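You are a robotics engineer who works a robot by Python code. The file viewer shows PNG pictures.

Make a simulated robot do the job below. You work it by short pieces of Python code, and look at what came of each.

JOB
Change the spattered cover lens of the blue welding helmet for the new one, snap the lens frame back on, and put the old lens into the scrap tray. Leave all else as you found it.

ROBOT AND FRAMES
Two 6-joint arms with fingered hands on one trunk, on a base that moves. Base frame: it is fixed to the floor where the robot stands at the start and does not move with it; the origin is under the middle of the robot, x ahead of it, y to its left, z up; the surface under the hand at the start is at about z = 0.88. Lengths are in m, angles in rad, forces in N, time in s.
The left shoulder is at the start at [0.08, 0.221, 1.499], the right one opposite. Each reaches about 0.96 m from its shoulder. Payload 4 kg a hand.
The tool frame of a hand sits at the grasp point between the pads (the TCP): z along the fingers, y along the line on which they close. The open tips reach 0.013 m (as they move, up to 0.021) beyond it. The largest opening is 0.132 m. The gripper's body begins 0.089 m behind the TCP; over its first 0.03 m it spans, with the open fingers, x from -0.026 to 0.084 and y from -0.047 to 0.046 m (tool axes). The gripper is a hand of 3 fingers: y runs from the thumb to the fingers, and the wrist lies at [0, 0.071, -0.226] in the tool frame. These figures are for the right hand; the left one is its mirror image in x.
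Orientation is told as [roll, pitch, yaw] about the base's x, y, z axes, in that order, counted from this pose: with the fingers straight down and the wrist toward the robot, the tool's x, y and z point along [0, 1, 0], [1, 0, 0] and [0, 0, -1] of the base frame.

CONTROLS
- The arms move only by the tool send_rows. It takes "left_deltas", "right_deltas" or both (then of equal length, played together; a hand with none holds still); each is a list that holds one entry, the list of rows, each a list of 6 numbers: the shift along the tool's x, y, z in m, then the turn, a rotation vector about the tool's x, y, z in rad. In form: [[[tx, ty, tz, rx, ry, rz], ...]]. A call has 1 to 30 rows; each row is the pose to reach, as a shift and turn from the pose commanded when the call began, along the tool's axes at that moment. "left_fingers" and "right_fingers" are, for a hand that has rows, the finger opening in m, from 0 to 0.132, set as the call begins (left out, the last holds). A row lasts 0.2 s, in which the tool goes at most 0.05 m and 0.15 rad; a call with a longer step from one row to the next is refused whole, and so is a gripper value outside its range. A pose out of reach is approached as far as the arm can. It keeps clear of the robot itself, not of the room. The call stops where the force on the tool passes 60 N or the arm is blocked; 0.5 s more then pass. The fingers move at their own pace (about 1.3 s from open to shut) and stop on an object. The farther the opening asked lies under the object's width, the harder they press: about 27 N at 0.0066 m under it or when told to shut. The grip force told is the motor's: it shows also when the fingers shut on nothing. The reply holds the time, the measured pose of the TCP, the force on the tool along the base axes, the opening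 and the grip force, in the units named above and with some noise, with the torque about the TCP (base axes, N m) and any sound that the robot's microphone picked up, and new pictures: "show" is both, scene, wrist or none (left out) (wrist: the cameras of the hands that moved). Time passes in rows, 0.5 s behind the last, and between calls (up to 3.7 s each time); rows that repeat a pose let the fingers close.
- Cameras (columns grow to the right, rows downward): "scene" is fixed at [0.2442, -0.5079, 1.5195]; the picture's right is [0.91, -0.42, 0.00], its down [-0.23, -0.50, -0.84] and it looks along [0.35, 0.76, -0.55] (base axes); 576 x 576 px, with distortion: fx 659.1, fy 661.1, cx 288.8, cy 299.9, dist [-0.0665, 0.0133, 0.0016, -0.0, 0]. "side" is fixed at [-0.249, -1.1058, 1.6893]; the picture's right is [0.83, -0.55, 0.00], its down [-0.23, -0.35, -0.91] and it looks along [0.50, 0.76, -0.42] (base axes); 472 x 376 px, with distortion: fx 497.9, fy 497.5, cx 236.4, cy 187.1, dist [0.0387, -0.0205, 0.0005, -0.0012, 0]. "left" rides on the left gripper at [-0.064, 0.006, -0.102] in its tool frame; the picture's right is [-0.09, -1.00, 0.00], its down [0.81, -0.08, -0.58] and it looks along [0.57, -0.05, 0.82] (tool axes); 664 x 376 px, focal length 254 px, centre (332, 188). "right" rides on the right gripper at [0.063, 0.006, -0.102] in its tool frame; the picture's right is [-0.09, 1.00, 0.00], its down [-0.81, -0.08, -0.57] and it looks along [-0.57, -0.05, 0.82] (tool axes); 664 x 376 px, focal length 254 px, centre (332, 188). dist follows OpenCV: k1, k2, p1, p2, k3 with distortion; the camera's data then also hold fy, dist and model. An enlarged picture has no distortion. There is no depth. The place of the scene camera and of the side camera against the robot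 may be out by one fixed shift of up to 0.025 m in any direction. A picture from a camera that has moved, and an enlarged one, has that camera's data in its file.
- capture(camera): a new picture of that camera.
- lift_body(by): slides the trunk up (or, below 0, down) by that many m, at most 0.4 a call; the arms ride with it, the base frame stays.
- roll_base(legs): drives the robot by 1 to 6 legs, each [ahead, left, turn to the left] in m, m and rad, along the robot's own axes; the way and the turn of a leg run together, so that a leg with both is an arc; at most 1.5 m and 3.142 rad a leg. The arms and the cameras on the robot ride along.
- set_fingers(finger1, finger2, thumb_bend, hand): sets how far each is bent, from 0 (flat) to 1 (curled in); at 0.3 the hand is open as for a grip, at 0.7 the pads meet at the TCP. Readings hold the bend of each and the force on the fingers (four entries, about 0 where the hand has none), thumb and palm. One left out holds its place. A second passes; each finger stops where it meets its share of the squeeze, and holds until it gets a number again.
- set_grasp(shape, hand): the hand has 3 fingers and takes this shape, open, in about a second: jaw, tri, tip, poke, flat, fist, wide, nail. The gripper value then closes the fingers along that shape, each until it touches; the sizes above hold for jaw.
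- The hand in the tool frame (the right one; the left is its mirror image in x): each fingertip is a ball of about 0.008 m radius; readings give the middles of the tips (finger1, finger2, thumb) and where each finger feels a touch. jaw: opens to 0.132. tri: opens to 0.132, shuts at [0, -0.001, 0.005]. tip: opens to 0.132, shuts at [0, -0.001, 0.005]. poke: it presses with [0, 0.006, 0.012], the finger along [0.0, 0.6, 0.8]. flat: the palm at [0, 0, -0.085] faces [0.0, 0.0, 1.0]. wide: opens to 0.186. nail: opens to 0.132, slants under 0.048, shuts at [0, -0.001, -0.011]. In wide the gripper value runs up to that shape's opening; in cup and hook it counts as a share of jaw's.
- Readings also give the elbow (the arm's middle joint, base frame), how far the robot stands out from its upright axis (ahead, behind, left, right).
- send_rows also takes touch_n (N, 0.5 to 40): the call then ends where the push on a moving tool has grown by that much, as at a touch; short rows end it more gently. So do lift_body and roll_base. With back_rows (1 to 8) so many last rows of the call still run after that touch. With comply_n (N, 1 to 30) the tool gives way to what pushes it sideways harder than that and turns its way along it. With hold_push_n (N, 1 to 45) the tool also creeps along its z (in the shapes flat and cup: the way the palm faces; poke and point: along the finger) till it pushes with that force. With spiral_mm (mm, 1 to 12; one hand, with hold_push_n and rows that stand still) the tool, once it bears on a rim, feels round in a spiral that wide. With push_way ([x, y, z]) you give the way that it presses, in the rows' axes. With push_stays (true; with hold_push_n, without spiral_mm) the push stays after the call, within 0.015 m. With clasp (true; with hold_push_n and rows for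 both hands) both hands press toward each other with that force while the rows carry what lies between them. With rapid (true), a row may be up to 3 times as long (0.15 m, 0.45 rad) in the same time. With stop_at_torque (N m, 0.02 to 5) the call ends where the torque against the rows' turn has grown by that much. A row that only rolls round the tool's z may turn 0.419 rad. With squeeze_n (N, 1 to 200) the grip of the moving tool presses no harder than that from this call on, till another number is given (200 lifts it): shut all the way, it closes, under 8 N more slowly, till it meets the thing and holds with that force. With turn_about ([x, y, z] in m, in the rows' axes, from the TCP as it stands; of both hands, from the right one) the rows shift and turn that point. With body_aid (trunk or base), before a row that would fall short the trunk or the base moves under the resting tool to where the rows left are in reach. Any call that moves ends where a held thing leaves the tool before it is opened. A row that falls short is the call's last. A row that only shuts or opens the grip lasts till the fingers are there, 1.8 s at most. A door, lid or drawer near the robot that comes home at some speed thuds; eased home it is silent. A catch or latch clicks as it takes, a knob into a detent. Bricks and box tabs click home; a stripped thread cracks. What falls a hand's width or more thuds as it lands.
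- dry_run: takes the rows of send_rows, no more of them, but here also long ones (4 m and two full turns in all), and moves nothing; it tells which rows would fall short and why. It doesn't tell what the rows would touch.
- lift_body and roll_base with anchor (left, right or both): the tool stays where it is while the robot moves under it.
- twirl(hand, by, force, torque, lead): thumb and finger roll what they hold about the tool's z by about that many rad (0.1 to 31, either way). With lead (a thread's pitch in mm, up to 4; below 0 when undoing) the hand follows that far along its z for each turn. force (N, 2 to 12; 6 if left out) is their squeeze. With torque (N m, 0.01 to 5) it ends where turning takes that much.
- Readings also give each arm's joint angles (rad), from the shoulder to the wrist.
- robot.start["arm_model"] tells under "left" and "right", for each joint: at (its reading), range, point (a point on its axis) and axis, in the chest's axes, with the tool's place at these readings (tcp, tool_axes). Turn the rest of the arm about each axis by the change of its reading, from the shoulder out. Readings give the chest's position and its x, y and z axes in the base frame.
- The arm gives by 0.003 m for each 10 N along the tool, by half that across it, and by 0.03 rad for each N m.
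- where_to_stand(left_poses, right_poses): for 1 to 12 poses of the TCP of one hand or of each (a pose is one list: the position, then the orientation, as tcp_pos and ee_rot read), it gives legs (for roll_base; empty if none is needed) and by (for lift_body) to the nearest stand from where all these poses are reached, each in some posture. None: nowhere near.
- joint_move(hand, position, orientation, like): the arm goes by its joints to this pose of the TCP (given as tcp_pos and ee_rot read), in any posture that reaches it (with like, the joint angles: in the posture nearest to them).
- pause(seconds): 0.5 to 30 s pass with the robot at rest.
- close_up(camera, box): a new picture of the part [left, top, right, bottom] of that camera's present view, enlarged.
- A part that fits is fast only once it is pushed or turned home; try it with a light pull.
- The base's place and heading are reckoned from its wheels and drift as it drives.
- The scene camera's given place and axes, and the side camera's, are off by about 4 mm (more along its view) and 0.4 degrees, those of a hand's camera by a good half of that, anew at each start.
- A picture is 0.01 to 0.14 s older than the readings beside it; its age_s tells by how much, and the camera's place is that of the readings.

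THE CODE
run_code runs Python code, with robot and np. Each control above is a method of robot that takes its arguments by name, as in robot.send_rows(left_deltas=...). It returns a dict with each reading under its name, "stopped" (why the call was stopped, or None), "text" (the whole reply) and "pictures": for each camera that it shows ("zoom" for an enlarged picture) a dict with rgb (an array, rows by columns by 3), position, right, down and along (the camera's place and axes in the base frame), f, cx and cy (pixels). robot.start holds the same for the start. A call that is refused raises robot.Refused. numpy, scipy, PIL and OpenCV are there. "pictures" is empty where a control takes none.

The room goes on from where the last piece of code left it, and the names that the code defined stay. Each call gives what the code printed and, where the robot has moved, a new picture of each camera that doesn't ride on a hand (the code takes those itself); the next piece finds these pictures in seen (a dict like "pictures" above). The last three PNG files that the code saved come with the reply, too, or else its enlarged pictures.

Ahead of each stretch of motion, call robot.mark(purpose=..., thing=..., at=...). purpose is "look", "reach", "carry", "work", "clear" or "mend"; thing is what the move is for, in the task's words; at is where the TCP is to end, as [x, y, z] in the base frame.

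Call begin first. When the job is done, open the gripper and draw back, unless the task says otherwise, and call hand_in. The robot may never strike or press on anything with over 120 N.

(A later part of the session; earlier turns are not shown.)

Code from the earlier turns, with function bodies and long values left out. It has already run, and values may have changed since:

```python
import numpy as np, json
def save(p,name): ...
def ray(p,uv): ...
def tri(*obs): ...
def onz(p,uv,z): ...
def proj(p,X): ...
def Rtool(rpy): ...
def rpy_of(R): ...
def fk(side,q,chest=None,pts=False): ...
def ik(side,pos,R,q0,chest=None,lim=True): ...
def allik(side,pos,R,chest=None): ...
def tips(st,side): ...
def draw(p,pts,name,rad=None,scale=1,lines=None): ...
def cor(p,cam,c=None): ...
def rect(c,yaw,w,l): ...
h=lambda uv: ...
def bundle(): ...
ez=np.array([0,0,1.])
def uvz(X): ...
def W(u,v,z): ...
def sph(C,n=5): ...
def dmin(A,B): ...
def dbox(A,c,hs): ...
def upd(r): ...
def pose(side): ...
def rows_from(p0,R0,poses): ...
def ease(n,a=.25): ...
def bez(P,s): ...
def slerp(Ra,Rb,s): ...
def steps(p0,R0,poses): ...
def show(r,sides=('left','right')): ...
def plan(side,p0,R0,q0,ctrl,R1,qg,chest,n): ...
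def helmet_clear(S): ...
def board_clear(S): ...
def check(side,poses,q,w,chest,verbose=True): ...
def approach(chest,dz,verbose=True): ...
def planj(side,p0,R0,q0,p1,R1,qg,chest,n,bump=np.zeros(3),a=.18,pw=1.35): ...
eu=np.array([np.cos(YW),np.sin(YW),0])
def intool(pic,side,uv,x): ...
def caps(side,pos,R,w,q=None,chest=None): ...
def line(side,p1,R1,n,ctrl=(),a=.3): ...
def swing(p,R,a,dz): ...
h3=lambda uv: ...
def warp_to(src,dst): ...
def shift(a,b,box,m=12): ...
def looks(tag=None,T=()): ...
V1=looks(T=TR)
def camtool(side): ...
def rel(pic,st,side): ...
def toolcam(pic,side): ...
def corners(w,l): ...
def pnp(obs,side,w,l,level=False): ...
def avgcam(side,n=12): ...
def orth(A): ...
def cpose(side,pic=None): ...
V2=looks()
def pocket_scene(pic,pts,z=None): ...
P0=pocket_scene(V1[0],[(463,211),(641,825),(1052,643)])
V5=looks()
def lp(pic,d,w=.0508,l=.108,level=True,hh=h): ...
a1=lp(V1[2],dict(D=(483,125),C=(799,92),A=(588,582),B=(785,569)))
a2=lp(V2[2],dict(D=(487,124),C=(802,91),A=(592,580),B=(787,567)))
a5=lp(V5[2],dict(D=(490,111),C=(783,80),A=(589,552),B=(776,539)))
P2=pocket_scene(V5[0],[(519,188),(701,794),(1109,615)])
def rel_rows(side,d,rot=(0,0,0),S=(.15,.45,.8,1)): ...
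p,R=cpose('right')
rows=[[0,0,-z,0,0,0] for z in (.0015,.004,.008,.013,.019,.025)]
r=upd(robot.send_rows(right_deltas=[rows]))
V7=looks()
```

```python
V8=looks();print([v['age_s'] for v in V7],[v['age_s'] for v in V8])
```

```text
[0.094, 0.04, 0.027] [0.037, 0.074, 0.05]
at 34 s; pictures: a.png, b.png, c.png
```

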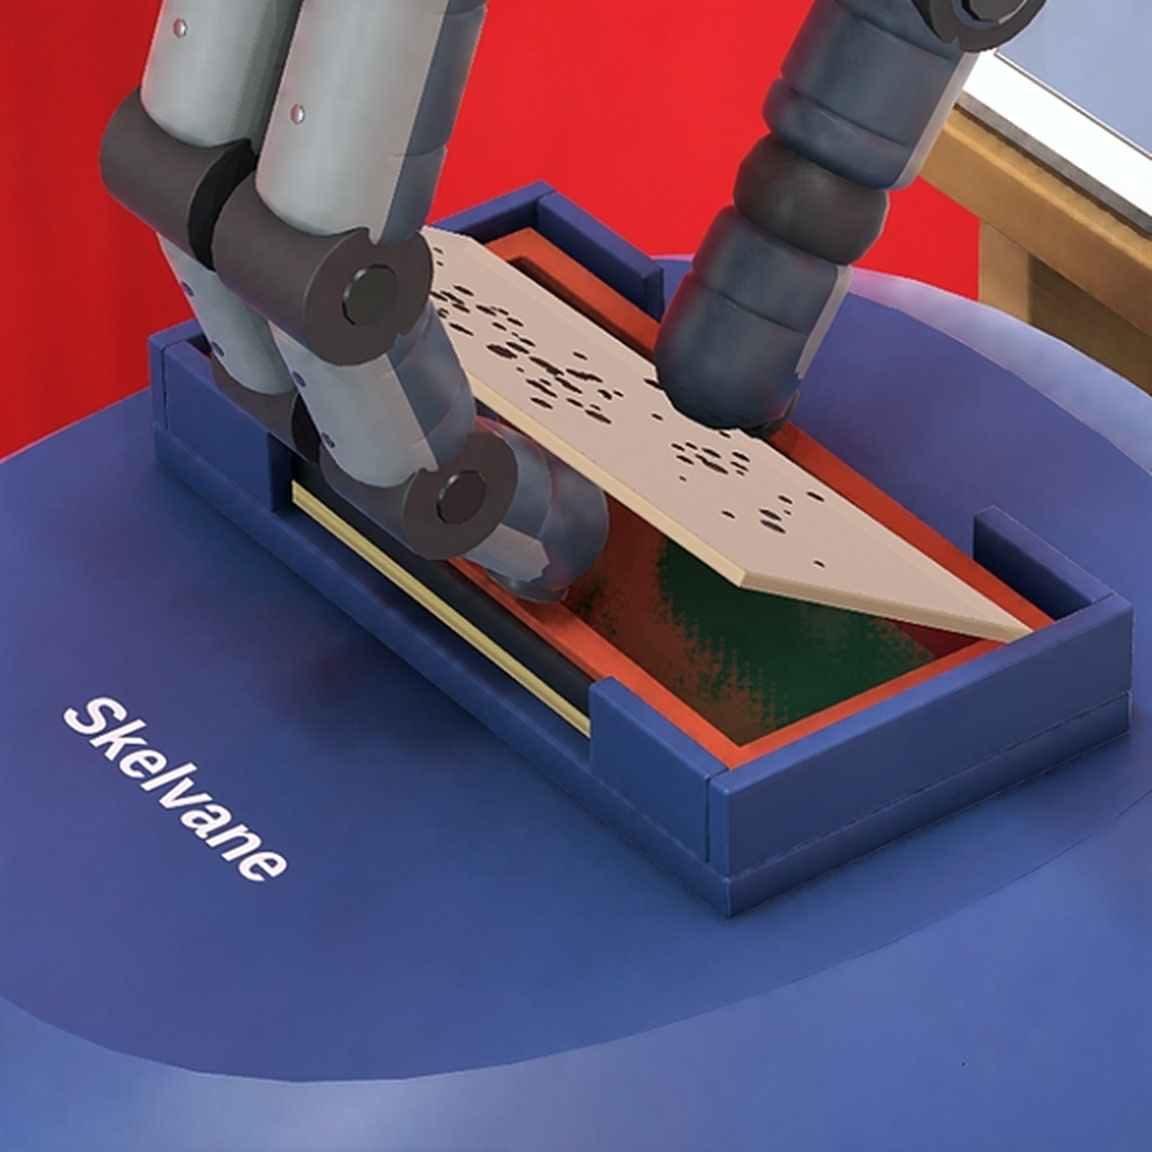

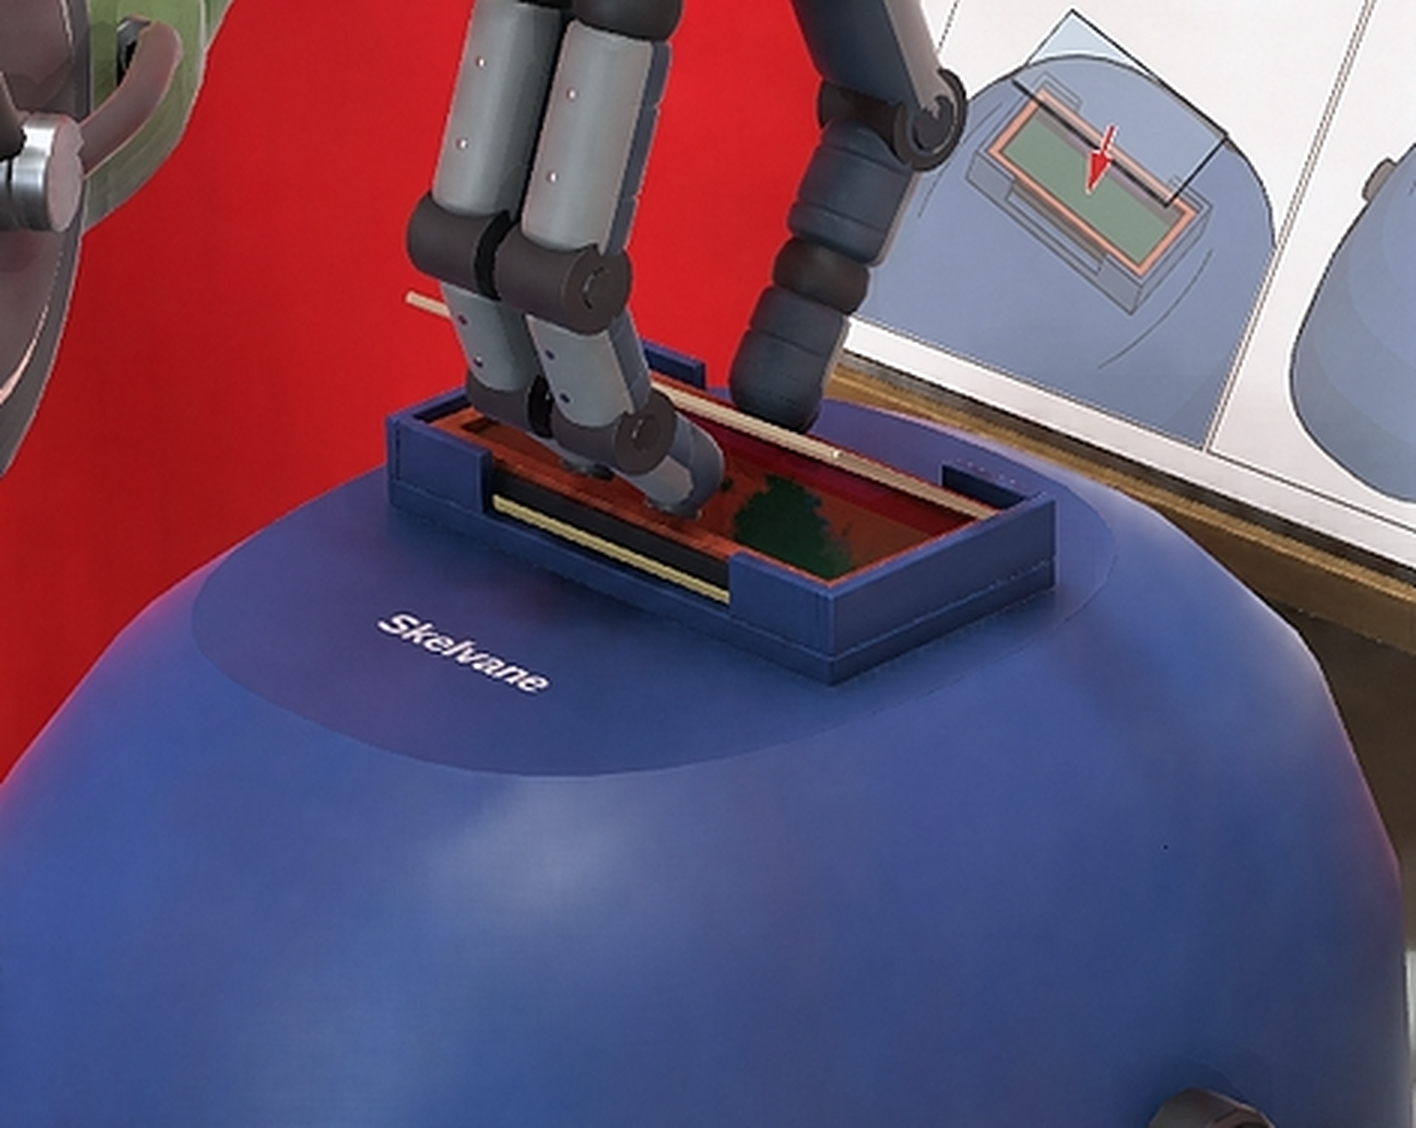

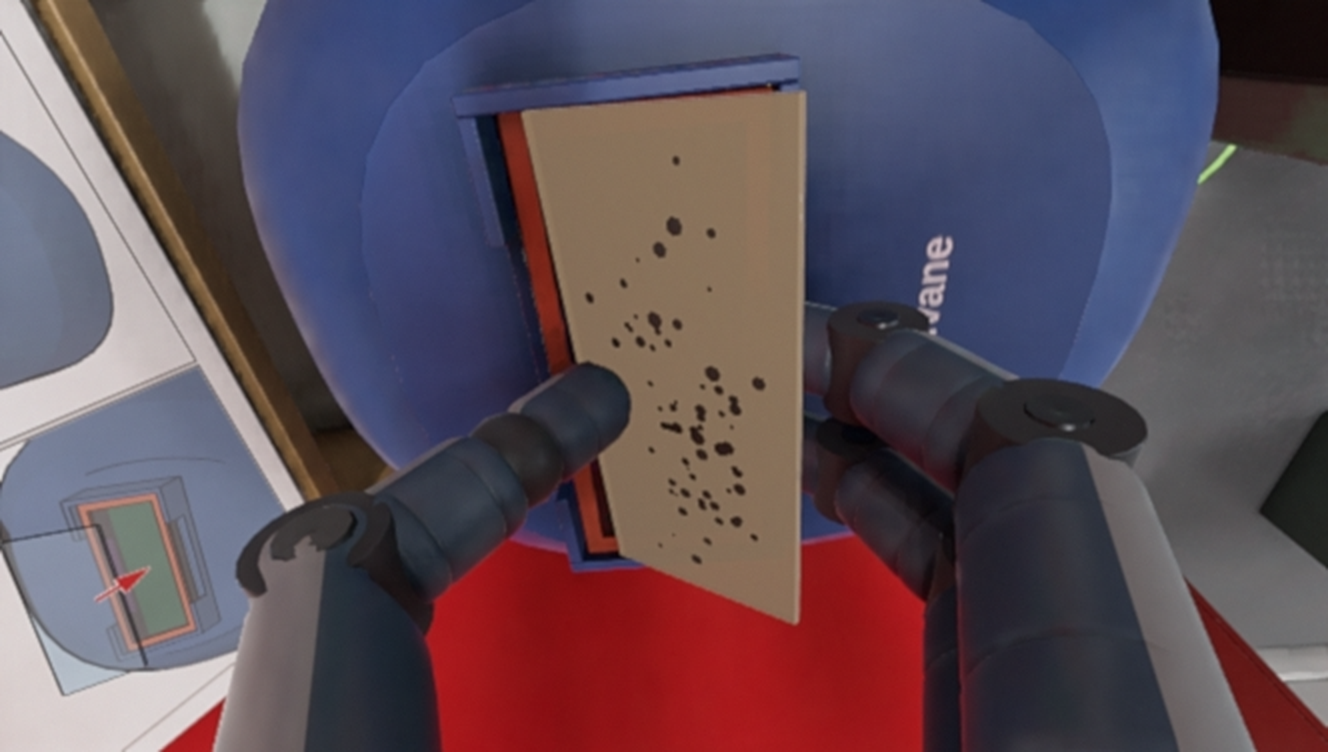

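```python
robot.mark(purpose='mend',thing='old cover lens, pinched by its faces',at=list(map(float,W(.008,-.001,1.047))))
rows=[[0,0,-z,0,0,0] for z in (.001,.0025,.004,.004)]
r=upd(robot.send_rows(right_deltas=[rows],right_fingers=0.0,squeeze_n=6));show(r,['right']);print(r['right_fingertips'],r['right_finger forces'],r['right_touch'])
V9=looks()
```

```text
t 35.7 stopped stopped in row 4 (right hand): the held thing left the tool; the commanded pose is now the measured one
right uvz [ 0.0085 -0.0005  1.0457] rot [0.002, 0.0, -2.902] F [0.3, 0.3, 0.8] M [0.04, -0.02, 0.0] w 0.0074 grip 0.0 q [-0.757, 0.442, 0.0, 1.304, -0.358, -1.138, -2.576]
   right joints allow a turn about the tool's z of: [1.92, -0.349]
   chest position: [0.0029, 0.002, 1.572]
   stopped in row 4 (right hand): the held thing left the tool; the commanded pose is now the measured one
[[0.012, 0.0119, 0.0058], [-0.0114, 0.0108, 0.0055], [-0.0001, -0.0151, 0.0031]] [0.1, 0.4, 0.1, 0.0, 1.3, 0.0] [None, [-0.0123, 0.0209, -0.0152], [0.0004, -0.0089, 0.0095]]
at 36 s; pictures: scene, side, a.png, b.png, c.png
```

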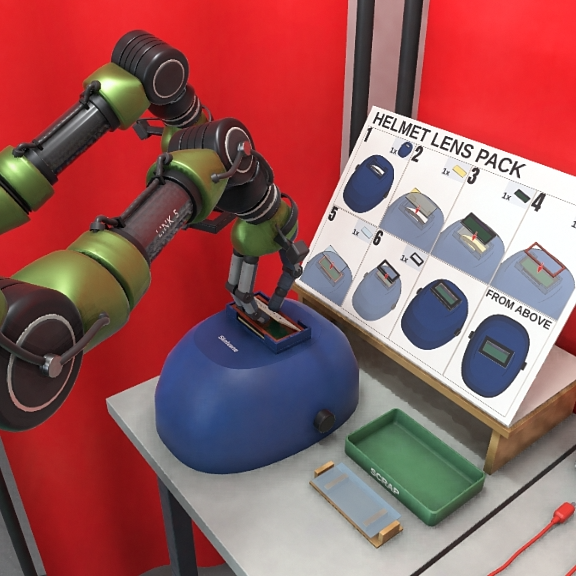

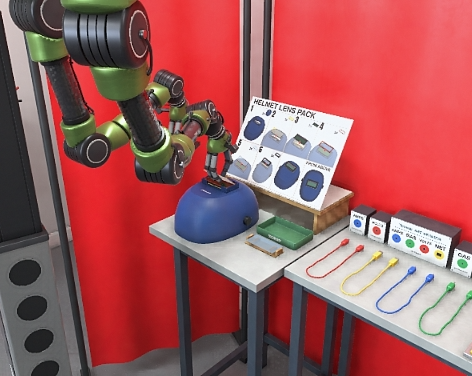

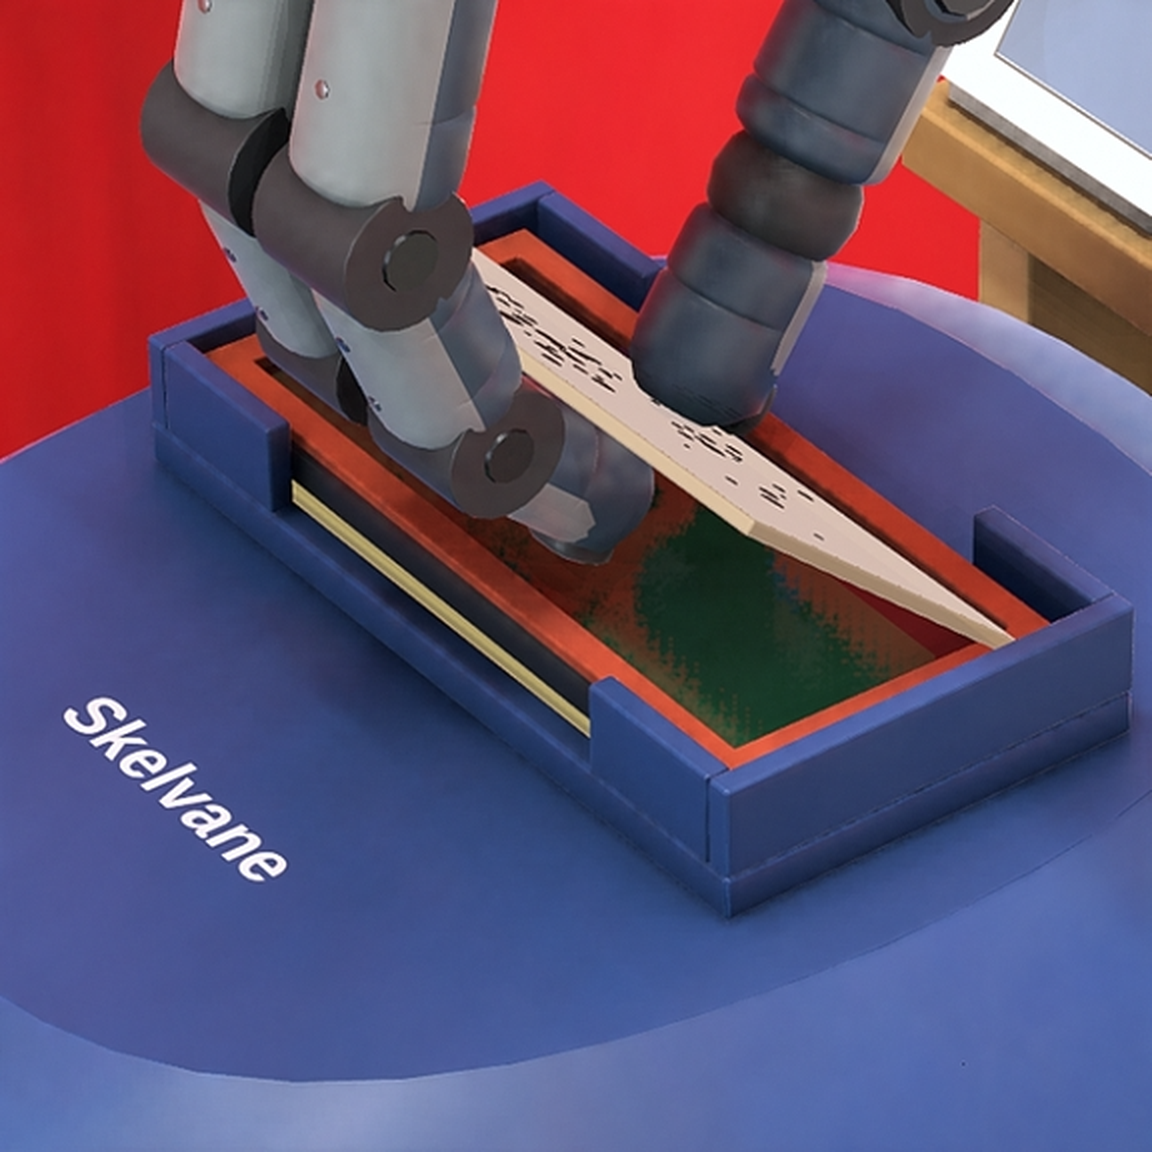

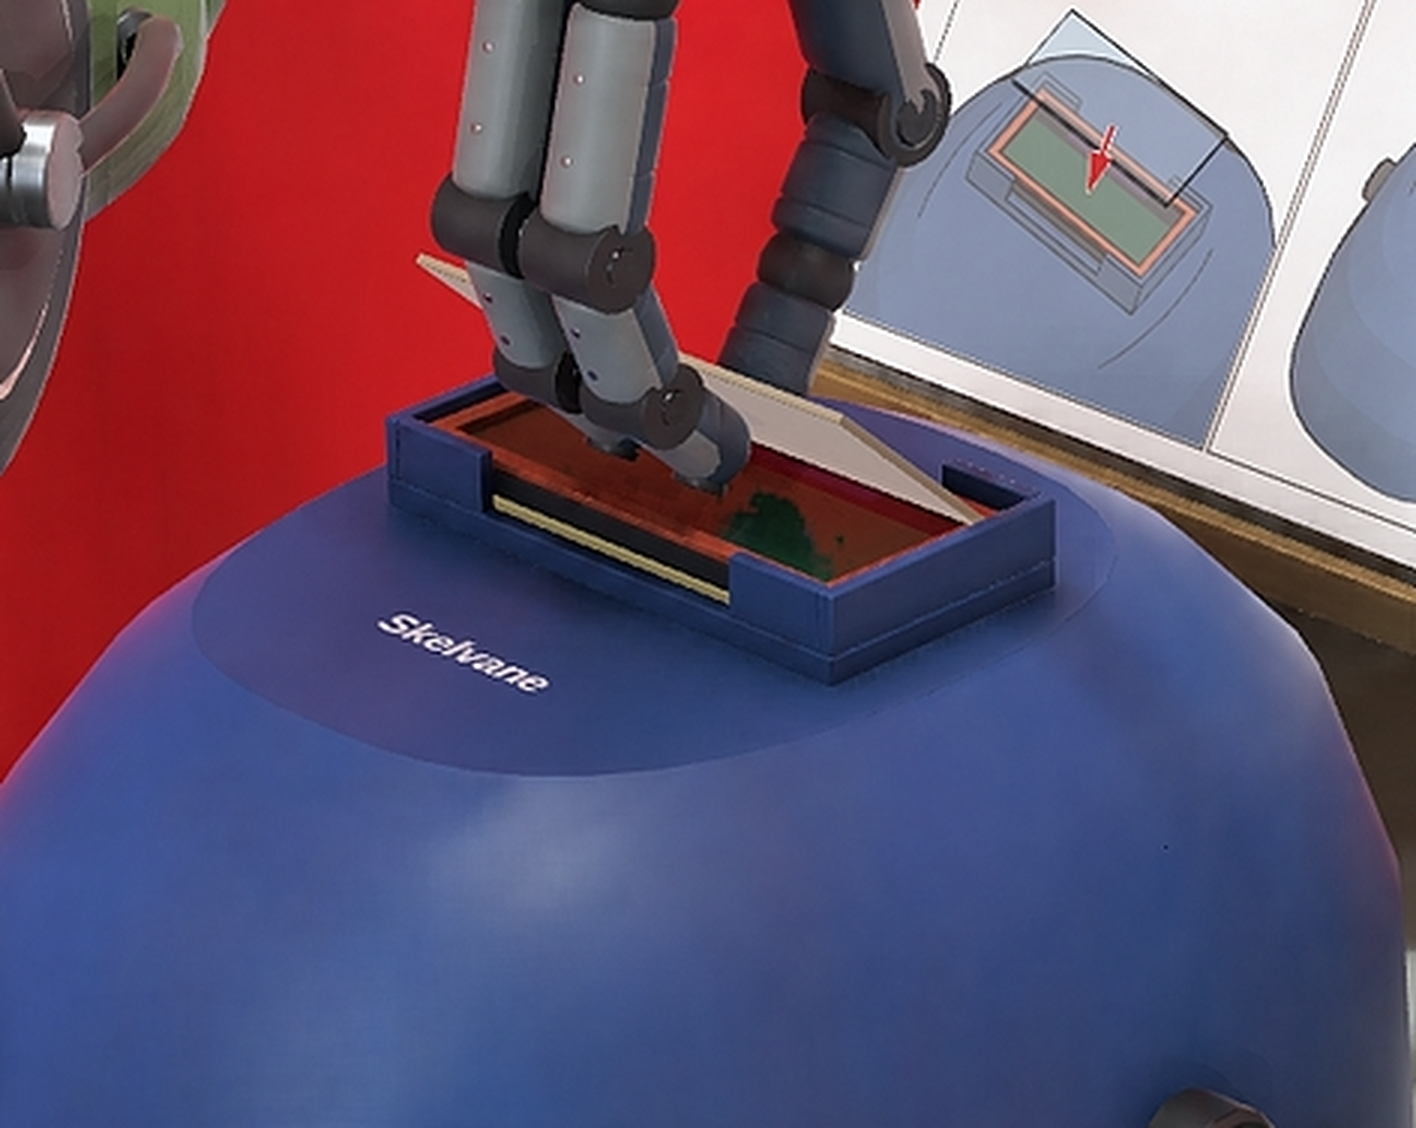

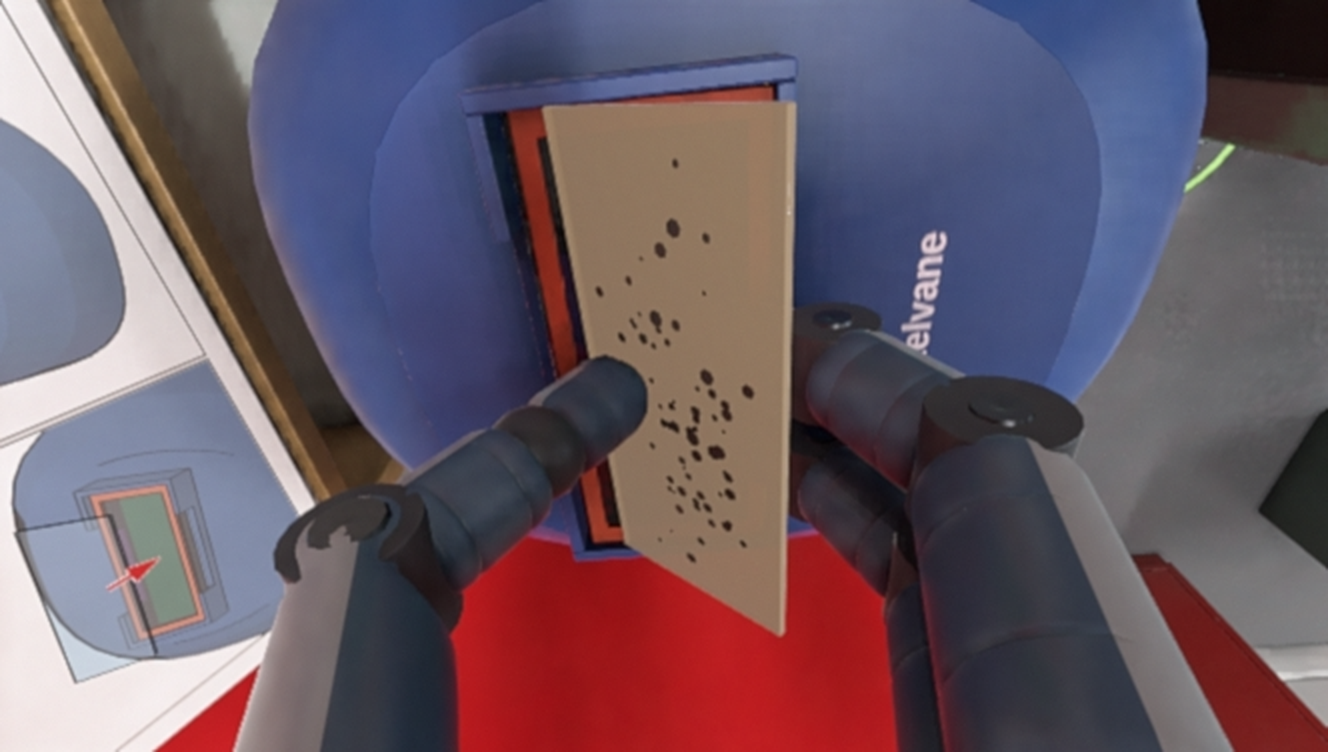

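```python
r=upd(robot.send_rows(right_deltas=[[[0]*6]*3],right_fingers=0.0,squeeze_n=6));show(r,['right']);print(r['right_fingertips'],r['right_finger forces'],r['right_touch'])
V10=looks()
```

```text
t 36.8 stopped None
right uvz [ 0.0065 -0.0004  1.0453] rot [0.002, 0.0, -2.902] F [0.4, 0.4, 1.1] M [-0.01, 0.0, 0.04] w 0.0051 grip 6.2 q [-0.757, 0.44, 0.0, 1.306, -0.36, -1.138, -2.576]
   right joints allow a turn about the tool's z of: [1.92, -0.349]
   chest position: [0.0031, 0.0021, 1.572]
[[0.0113, 0.006, 0.0042], [-0.0118, 0.0061, 0.0036], [-0.0002, -0.0116, 0.0028]] [1.6, 1.2, 0.0, 0.1, 3.5, 0.0] [[0.0113, 0.0008, 0.0014], [-0.0115, 0.0014, 0.0006], [0.0002, -0.0051, 0.0068]]
at 37 s; pictures: scene, side, a.png, b.png, c.png
```

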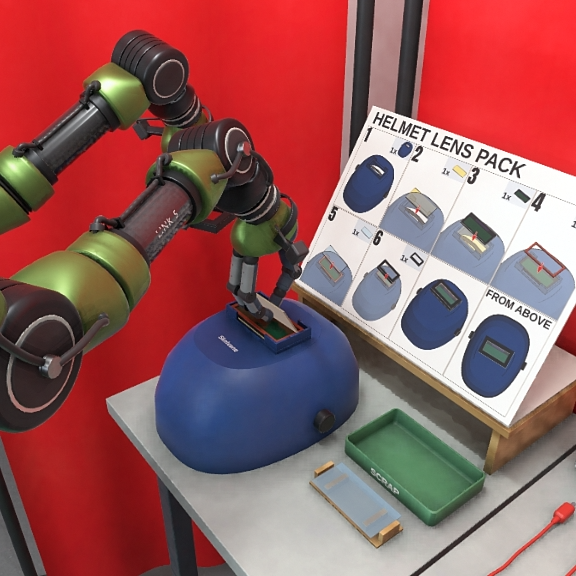

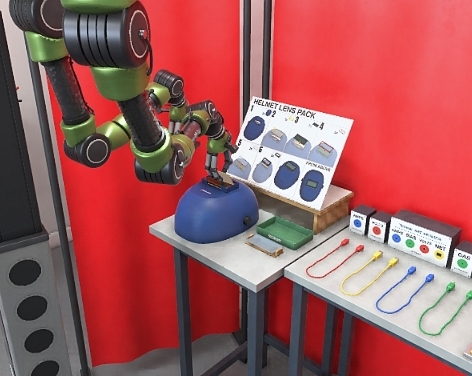

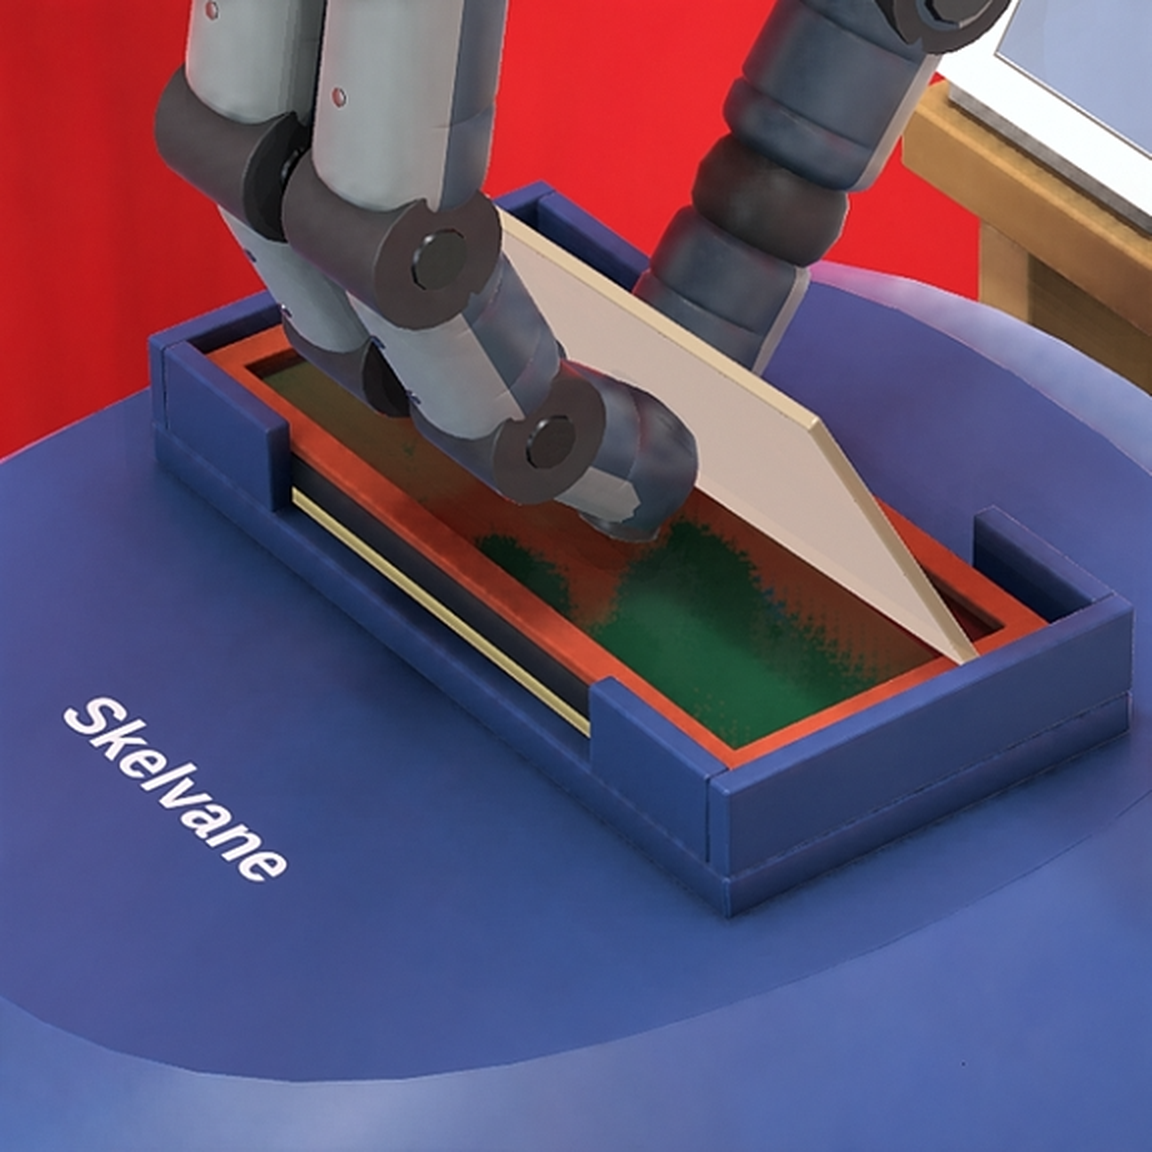

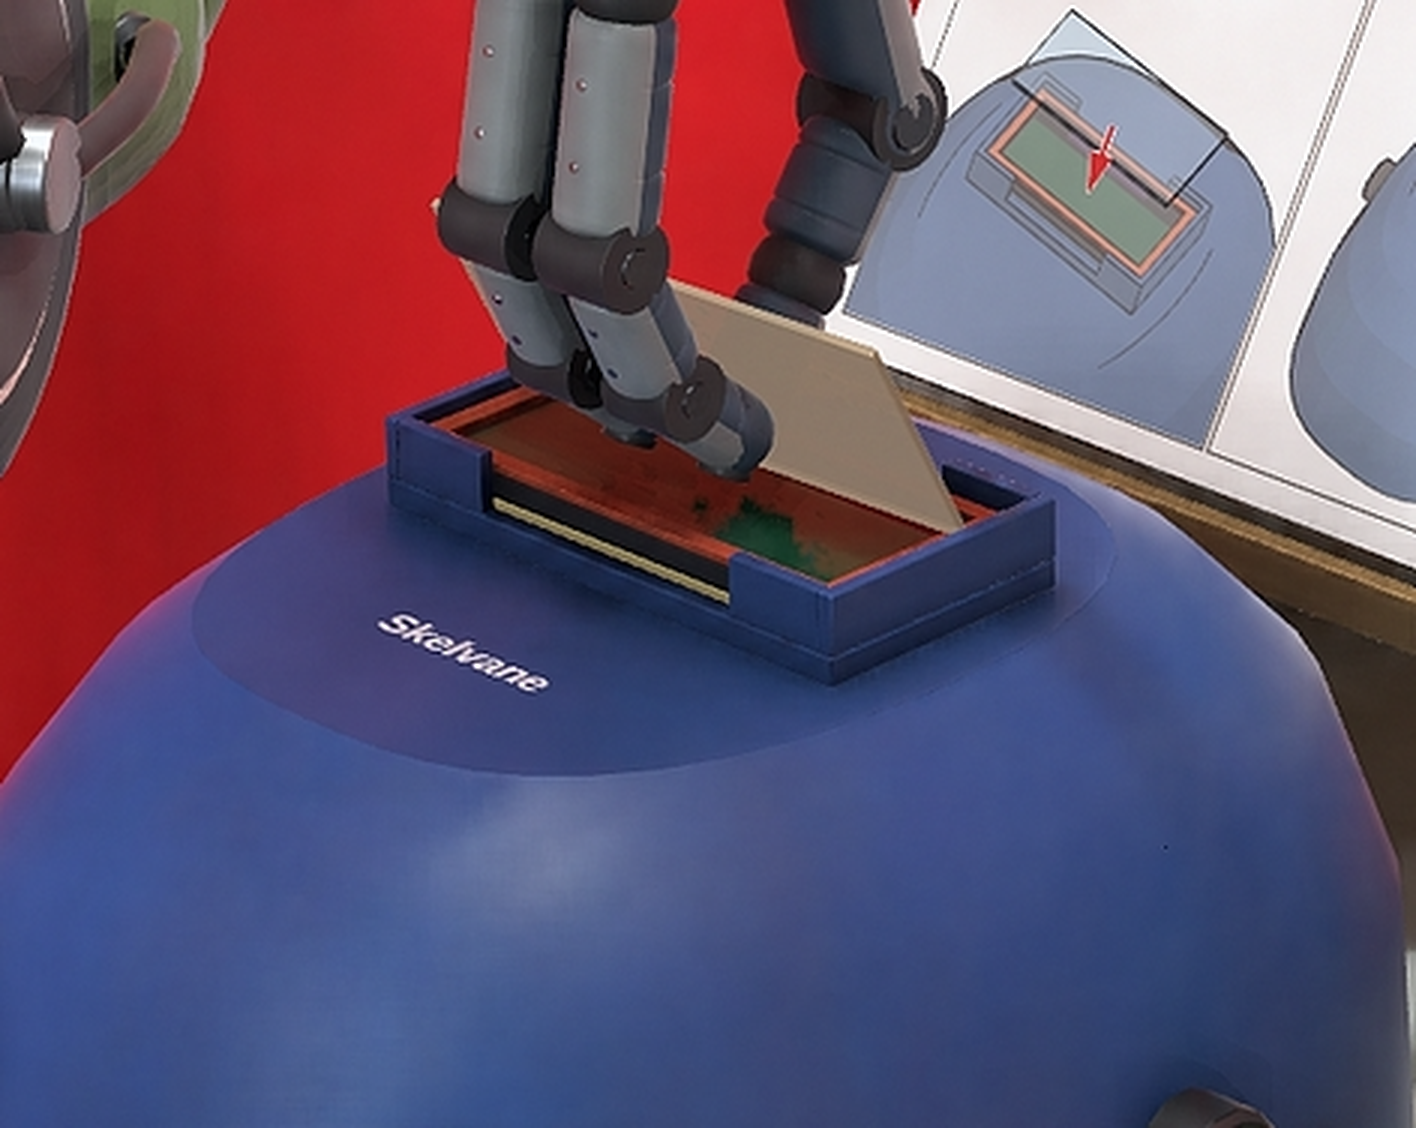

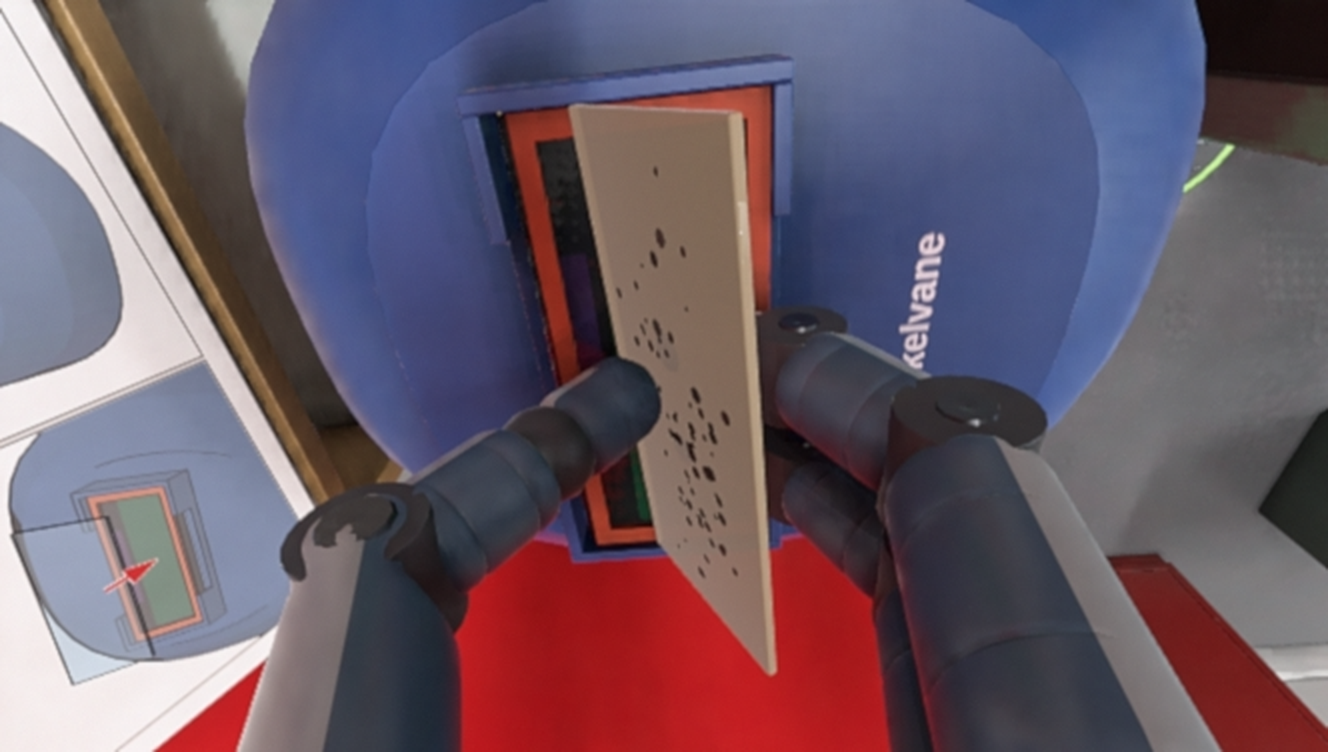

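```python
robot.mark(purpose='carry',thing='old cover lens',at=list(map(float,W(.007,-.001,1.072))))
rows=[[0,0,-z,0,0,0] for z in (.002,.006,.012,.02,.026)]
r=upd(robot.send_rows(right_deltas=[rows]));show(r,['right']);print(r['right_fingertips'],r['right_finger forces'],r['right_touch'])
V11=looks()
```

```text
t 38.3 stopped None
right uvz [ 0.0067 -0.001   1.0702] rot [0.002, 0.0, -2.902] F [0.4, -0.5, 0.2] M [0.01, 0.03, 0.01] w 0.0045 grip 6.0 q [-0.757, 0.445, 0.0, 1.372, -0.349, -1.206, -2.602]
   right joints allow a turn about the tool's z of: [2.269, -0.349]
   chest position: [0.0031, 0.0021, 1.5719]
[[0.0124, 0.0046, 0.0042], [-0.0124, 0.0056, 0.0039], [-0.0002, -0.0116, 0.0028]] [1.5, 1.3, 0.1, 0.0, 2.8, 0.1] [[0.0112, -0.0015, 0.0022], [-0.0126, -0.001, 0.0031], [0.0001, -0.0037, 0.0038]]
at 38 s; pictures: scene, side, a.png, b.png, c.png
```

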